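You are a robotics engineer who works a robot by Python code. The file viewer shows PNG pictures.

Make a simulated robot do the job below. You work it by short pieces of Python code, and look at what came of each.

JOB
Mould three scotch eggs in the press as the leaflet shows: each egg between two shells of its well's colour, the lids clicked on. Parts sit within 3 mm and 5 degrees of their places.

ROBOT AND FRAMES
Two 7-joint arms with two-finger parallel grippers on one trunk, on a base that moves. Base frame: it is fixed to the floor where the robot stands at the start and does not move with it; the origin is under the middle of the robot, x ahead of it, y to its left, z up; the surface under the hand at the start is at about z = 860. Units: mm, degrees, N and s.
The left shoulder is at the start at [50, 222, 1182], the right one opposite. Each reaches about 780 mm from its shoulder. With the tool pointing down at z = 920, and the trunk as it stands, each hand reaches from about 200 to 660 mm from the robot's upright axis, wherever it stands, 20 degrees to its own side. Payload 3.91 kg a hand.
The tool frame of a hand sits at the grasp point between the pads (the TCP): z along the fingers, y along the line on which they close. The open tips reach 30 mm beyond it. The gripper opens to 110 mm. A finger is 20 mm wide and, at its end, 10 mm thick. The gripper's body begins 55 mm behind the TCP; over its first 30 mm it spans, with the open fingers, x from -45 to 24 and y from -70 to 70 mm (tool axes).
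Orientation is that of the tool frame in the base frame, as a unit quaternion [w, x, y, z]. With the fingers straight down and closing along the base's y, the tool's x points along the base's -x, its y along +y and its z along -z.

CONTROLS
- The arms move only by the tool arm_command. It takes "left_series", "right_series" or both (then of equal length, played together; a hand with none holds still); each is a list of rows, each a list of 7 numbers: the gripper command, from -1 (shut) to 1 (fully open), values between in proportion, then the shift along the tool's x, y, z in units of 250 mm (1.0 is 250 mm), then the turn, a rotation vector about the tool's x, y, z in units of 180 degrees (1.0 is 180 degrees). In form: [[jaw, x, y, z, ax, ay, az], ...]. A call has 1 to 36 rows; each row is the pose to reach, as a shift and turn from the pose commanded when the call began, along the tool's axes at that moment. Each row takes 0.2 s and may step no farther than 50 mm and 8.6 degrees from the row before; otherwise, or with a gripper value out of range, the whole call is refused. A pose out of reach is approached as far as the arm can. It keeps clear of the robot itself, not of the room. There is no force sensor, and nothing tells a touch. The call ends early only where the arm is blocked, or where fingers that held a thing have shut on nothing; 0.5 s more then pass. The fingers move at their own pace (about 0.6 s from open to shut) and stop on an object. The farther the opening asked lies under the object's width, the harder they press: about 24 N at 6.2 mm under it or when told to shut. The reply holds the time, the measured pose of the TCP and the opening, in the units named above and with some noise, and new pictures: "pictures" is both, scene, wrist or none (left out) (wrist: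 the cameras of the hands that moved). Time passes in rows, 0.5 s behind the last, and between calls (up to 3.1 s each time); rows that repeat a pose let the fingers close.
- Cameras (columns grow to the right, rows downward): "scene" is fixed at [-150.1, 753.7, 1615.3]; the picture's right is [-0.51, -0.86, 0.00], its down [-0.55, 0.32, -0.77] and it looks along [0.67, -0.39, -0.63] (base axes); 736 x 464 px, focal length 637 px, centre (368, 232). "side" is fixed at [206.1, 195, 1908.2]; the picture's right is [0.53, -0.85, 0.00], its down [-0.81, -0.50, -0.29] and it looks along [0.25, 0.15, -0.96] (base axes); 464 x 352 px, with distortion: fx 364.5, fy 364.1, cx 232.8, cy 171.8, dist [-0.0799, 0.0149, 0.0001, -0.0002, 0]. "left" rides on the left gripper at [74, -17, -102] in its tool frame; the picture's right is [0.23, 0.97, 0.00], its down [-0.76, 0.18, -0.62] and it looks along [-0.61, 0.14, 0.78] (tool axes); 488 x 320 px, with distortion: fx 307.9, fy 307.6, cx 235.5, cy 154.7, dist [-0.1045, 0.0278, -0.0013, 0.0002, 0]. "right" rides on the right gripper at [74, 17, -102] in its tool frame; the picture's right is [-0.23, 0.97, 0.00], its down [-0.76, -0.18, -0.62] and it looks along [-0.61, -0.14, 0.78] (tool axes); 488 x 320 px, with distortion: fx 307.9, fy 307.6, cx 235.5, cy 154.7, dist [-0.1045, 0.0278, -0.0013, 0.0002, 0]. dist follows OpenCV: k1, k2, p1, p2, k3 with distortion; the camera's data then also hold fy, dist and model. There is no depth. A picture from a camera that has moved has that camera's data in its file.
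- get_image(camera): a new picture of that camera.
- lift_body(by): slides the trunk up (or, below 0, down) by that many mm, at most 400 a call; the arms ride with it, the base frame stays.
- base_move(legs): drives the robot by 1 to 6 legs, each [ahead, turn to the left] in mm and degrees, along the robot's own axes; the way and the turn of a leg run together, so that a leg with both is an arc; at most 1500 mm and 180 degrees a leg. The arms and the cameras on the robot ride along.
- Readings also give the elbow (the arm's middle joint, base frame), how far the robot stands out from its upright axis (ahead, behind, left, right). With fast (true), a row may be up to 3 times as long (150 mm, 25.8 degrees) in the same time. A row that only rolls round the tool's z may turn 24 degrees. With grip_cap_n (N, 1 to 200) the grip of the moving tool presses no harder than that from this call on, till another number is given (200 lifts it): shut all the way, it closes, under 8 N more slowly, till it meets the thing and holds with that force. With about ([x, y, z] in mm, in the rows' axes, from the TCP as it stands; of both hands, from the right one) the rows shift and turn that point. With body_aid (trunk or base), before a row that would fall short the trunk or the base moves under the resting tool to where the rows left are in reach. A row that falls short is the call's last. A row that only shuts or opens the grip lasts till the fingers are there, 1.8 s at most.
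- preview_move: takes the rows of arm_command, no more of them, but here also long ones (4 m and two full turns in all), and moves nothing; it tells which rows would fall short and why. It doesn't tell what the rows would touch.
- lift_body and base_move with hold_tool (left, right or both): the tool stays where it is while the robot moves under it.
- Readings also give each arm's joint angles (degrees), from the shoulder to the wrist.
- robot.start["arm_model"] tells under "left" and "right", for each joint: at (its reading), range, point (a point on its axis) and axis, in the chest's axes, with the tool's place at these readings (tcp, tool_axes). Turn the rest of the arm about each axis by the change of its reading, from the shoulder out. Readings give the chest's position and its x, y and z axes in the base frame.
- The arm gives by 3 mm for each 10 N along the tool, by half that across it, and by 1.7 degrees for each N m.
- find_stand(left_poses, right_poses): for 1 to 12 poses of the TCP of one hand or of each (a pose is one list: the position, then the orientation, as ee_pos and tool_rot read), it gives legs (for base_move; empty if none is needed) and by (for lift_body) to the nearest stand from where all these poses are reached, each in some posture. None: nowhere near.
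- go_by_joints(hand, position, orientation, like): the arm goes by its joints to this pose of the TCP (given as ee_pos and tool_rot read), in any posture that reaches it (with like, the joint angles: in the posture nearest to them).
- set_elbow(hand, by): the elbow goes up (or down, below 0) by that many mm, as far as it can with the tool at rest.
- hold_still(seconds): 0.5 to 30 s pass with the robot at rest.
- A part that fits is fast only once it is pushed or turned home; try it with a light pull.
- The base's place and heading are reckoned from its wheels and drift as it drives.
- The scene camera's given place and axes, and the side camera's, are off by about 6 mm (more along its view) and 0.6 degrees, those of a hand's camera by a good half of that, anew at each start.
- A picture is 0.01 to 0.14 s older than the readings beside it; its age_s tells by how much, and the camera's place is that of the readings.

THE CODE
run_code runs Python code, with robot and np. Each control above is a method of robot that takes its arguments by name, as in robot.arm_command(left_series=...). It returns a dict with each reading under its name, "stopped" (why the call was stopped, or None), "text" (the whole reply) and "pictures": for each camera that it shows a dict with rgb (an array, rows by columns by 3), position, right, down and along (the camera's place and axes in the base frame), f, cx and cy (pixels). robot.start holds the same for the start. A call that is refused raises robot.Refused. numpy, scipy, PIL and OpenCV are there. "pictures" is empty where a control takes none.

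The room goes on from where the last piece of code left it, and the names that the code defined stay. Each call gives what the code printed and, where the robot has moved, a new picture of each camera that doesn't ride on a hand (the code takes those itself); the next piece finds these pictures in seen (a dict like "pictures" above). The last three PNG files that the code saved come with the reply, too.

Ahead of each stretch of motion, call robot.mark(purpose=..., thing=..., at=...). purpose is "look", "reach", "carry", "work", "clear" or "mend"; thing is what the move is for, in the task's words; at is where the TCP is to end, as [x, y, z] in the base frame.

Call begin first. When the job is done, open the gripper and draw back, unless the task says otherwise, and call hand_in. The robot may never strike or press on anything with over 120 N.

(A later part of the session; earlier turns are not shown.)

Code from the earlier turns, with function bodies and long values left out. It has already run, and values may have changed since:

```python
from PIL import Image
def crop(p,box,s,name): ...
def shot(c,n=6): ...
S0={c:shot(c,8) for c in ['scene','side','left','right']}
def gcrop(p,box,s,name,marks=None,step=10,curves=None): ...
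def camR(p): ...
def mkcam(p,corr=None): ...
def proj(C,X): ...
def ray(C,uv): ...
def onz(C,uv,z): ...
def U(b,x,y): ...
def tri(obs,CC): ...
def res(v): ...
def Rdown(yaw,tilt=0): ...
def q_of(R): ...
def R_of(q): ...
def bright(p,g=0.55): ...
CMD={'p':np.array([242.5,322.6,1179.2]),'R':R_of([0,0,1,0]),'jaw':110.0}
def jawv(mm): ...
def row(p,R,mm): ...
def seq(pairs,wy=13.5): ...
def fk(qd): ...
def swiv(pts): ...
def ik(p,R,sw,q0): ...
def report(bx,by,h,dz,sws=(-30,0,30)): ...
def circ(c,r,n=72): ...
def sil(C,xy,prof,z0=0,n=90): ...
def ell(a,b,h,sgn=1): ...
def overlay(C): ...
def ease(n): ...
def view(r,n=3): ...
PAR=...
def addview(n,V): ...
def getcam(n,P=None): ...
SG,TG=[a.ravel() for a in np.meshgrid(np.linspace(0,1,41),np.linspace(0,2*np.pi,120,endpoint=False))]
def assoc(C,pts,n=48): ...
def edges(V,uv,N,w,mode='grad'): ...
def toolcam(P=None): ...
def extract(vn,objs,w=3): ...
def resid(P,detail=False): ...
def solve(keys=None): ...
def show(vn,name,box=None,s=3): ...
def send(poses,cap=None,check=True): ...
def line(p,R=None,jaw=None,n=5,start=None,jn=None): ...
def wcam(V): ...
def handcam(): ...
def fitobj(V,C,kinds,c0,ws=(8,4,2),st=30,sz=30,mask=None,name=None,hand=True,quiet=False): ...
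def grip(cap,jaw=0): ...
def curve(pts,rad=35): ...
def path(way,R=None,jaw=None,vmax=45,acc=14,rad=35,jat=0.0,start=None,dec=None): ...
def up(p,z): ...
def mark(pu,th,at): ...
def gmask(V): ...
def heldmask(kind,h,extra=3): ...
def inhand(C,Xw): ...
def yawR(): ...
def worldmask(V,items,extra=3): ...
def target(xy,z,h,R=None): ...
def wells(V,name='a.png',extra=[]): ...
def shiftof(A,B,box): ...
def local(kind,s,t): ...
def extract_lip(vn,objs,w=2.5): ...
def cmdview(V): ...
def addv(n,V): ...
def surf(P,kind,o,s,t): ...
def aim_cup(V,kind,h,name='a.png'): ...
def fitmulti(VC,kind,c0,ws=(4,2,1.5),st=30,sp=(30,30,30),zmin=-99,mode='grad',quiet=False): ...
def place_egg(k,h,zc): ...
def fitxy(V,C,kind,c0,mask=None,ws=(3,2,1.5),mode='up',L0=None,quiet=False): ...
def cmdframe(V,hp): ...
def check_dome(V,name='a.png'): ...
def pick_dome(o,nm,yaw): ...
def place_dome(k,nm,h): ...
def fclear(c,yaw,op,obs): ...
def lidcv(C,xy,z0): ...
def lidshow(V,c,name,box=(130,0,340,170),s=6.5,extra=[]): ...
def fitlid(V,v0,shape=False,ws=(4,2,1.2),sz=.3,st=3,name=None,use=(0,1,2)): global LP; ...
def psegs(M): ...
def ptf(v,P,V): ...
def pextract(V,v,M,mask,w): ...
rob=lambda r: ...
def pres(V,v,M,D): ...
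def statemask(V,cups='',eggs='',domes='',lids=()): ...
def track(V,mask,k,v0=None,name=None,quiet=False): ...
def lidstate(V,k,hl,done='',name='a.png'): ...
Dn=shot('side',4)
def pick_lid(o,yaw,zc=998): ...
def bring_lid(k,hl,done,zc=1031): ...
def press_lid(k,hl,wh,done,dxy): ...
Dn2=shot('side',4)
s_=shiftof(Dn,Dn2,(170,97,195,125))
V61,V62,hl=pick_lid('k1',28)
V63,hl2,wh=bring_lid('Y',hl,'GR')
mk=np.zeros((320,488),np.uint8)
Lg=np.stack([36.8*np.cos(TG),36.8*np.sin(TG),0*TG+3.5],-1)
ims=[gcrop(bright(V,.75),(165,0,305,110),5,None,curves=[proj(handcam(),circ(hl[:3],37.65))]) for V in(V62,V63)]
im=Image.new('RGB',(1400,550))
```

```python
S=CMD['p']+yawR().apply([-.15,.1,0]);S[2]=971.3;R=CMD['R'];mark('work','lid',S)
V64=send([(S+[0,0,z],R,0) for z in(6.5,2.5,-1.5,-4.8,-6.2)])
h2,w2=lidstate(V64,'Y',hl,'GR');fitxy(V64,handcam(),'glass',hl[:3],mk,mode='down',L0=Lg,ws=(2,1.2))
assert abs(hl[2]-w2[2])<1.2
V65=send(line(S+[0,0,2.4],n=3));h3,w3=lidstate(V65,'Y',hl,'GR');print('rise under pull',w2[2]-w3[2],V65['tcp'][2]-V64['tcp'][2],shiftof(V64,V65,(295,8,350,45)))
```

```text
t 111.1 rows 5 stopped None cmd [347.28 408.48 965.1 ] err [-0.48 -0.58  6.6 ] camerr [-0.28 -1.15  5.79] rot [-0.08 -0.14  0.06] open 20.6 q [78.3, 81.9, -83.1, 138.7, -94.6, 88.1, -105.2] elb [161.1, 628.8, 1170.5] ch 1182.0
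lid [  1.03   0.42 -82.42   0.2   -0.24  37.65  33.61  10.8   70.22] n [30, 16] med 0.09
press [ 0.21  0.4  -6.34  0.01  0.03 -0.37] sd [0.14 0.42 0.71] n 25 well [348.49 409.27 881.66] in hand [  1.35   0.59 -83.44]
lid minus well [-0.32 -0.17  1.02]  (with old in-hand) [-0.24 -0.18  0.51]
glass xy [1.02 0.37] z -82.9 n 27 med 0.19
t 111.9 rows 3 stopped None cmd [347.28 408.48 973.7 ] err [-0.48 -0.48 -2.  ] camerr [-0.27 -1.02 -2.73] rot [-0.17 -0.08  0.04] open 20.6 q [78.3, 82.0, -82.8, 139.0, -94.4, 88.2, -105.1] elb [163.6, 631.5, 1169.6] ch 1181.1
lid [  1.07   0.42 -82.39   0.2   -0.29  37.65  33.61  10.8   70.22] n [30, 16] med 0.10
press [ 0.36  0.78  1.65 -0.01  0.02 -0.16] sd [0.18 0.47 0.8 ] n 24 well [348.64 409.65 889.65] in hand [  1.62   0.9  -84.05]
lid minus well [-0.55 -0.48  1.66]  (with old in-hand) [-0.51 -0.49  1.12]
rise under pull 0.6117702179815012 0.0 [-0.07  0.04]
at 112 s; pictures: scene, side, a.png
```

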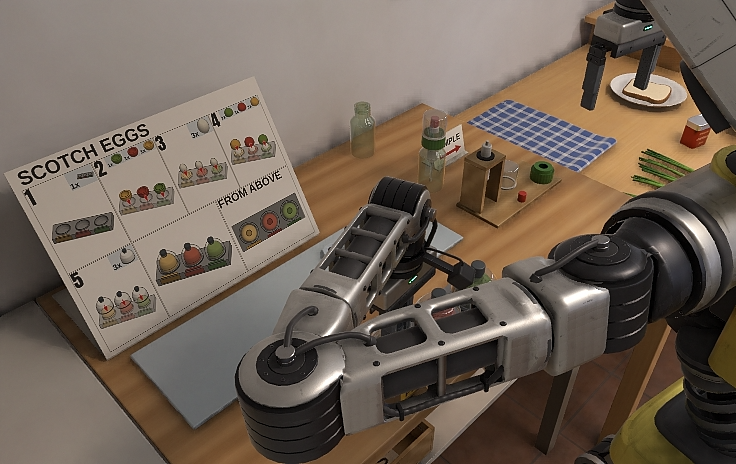

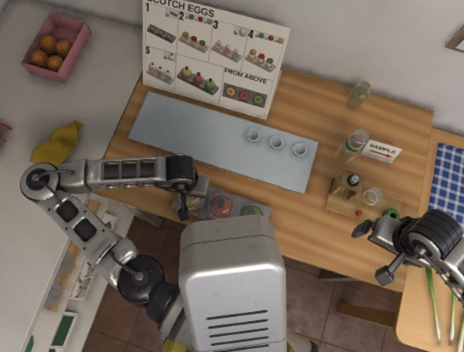

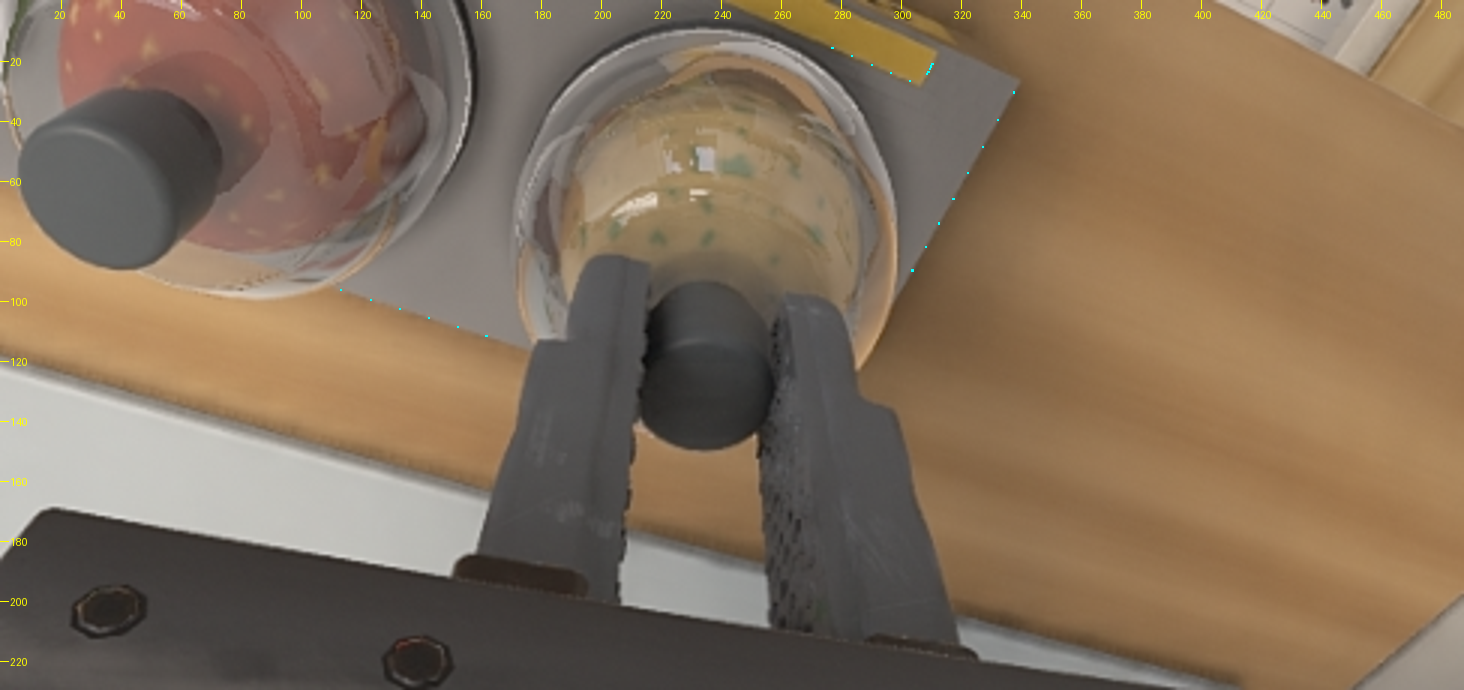

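```python
g=np.array([560,250,1090.]);mark('clear','lid',g)
V66=grip(None,60)
V67=send(path([up(CMD['p'],1020),g],jaw=110,jat=.2,rad=25))
Sf=shot('scene',8);Df=shot('side',6);C=getcam('scene')
cv=sum([[proj(C,circ(up(PAR[k],888.),37.6,60)),proj(C,circ(up(PAR[k],958.3),10.8,20)),sil(C,PAR[k],[(np.hypot(*p[:2]),p[2]) for p in local('dome',np.linspace(0,1,12),np.zeros(12))],900.4,40)] for k in('wY','wR','wG')],[])
gcrop(bright(Sf,.7),(340,245,525,415),7,'a.png');gcrop(bright(Sf,.7),(340,245,525,415),7,'b.png',curves=cv)
print(shiftof(S0['scene'],Sf,(380,388,408,410)),shiftof(S0['scene'],Sf,(20,120,150,200)))
```

```text
t 112.5 rows 1 stopped None cmd [347.28 408.48 973.7 ] err [-0.98 -0.28  0.2 ] camerr [ 0.   -0.41 -0.12] rot [-0.19 -0.2   0.08] open 60.2 q [78.6, 82.0, -82.6, 138.9, -94.0, 88.5, -105.2] elb [164.7, 633.3, 1170.2] ch 1181.6
t 115.2 rows 11 stopped None cmd [ 560.  250. 1090.] err [-1.2  0.8  0.2] camerr [ 0.34  0.29 -0.32] rot [-0.05 -0.01  0.23] open 109.9 q [97.7, 27.5, -82.6, 83.4, -84.4, 101.6, -105.1] elb [381.0, 470.6, 1218.7] ch 1181.0
[ 0.   -0.02] [ 0. -0.]
at 115 s; pictures: scene, side, a.png, b.png
```

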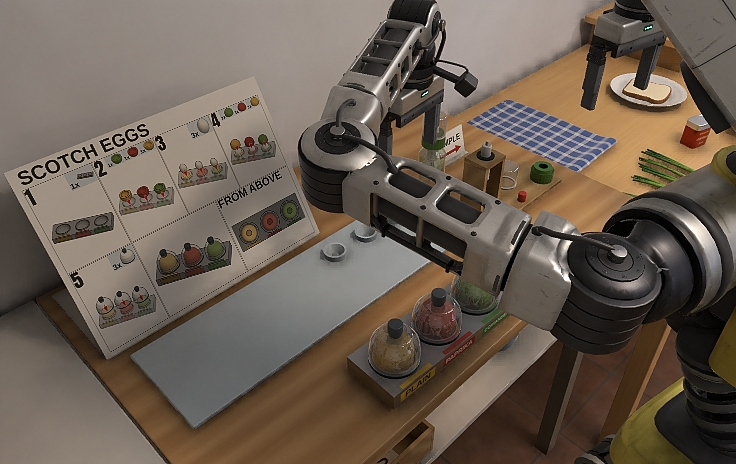

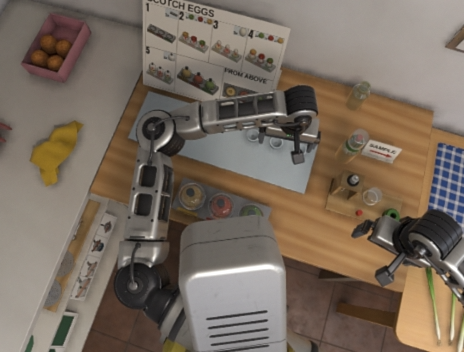

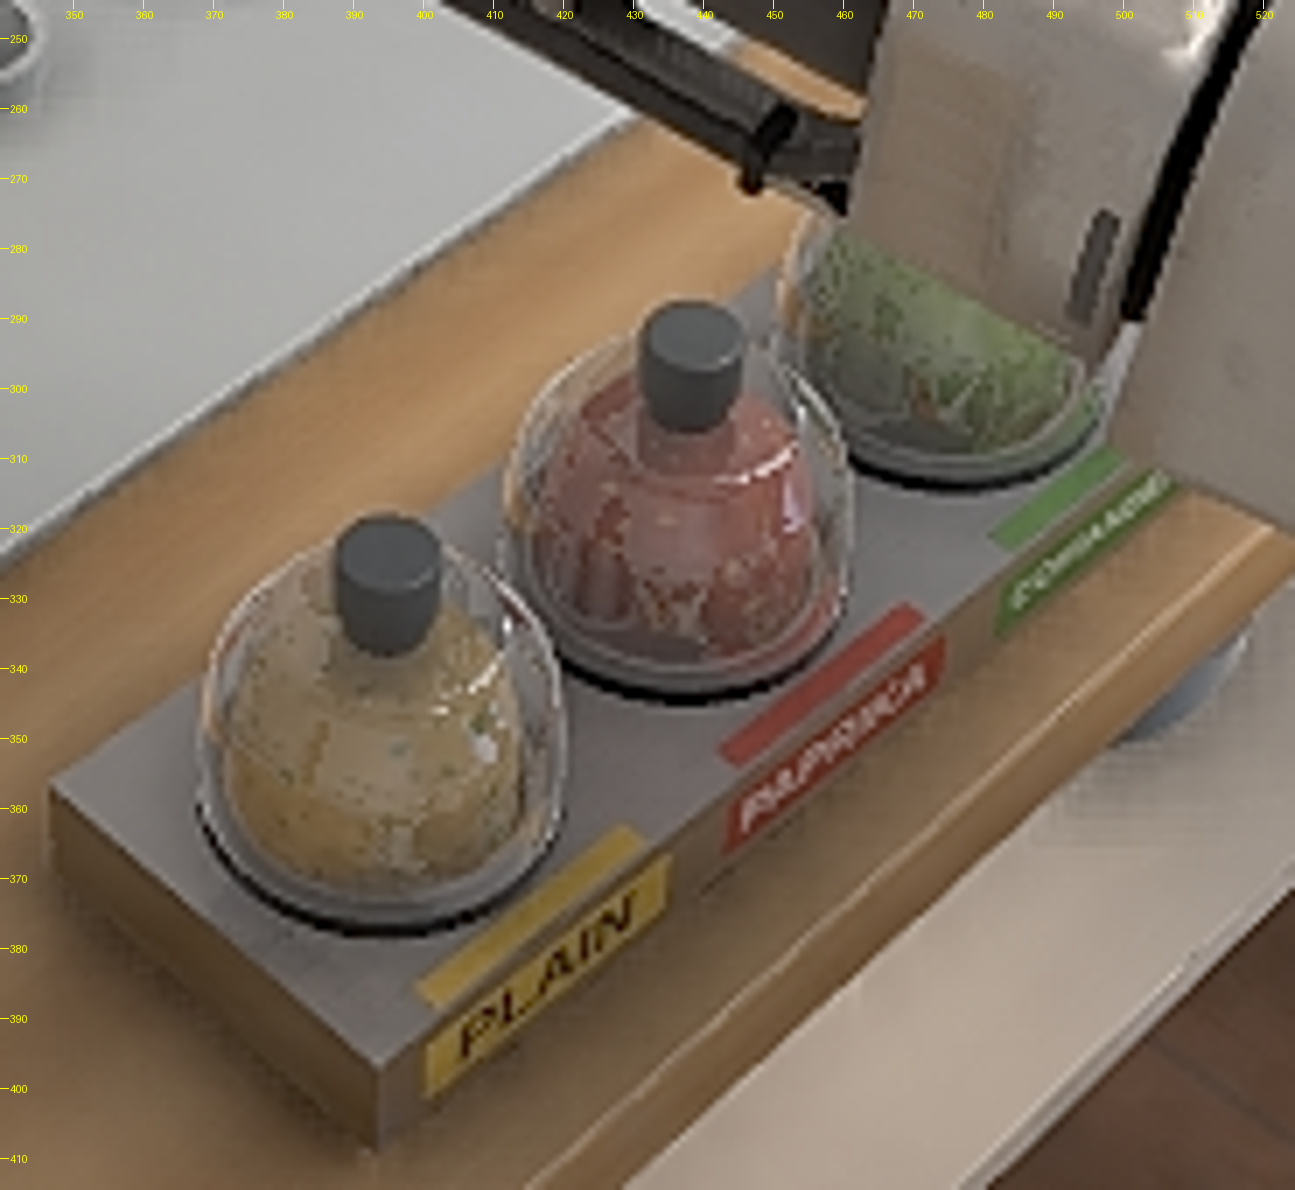

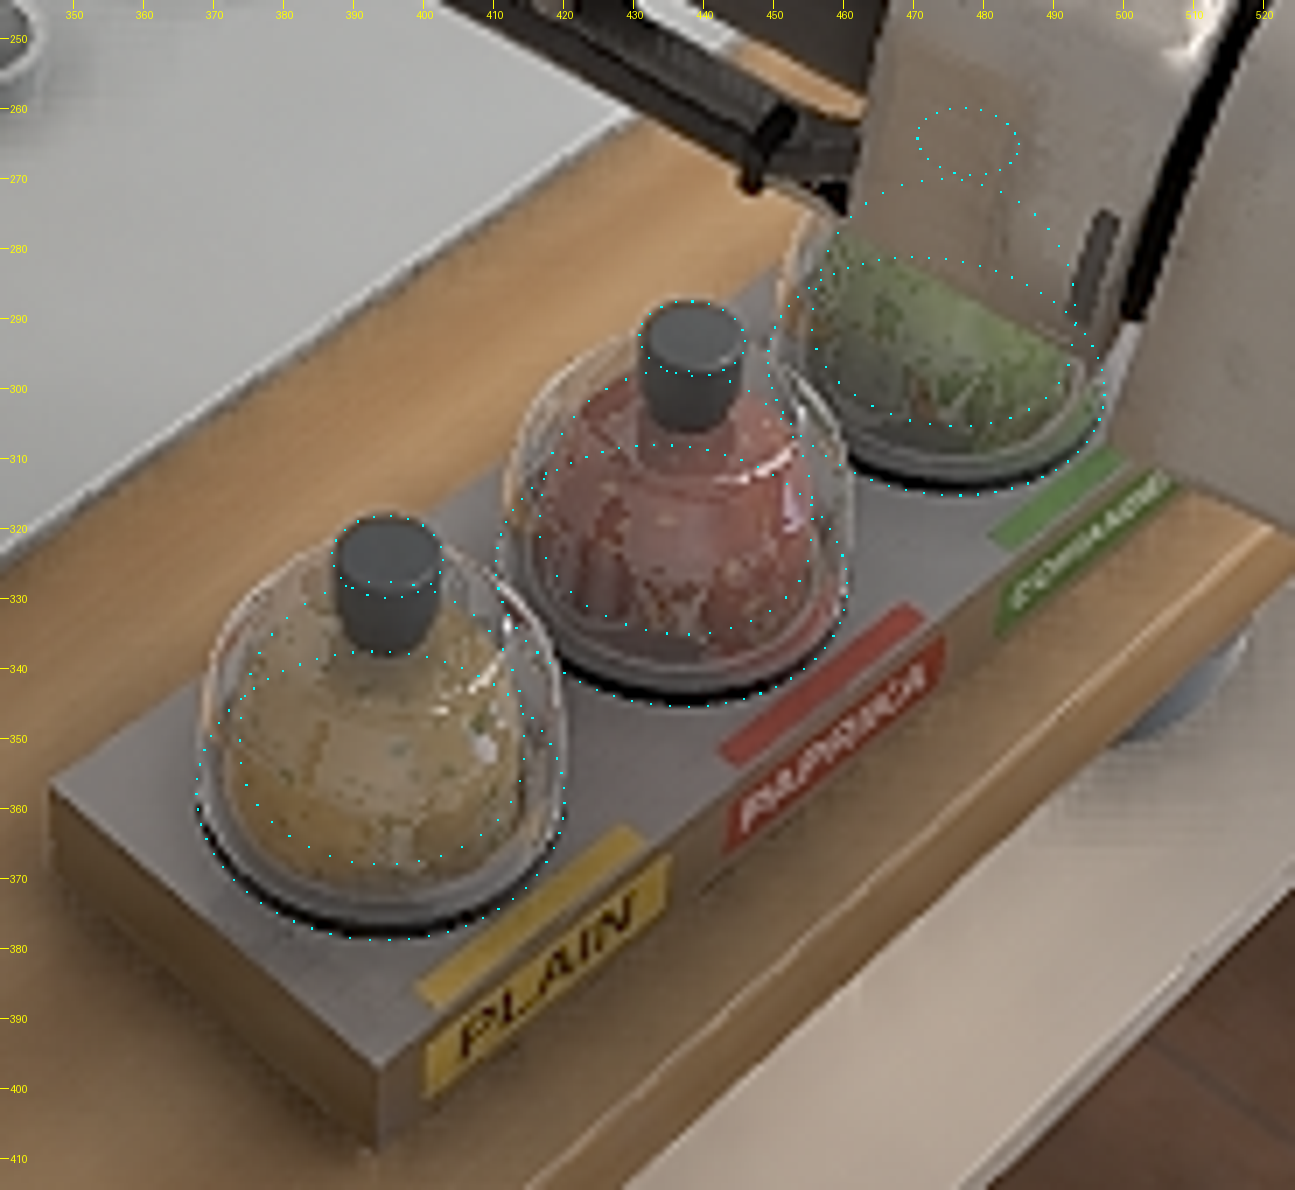

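Request:
hand_in()

```text
Handed in.
```

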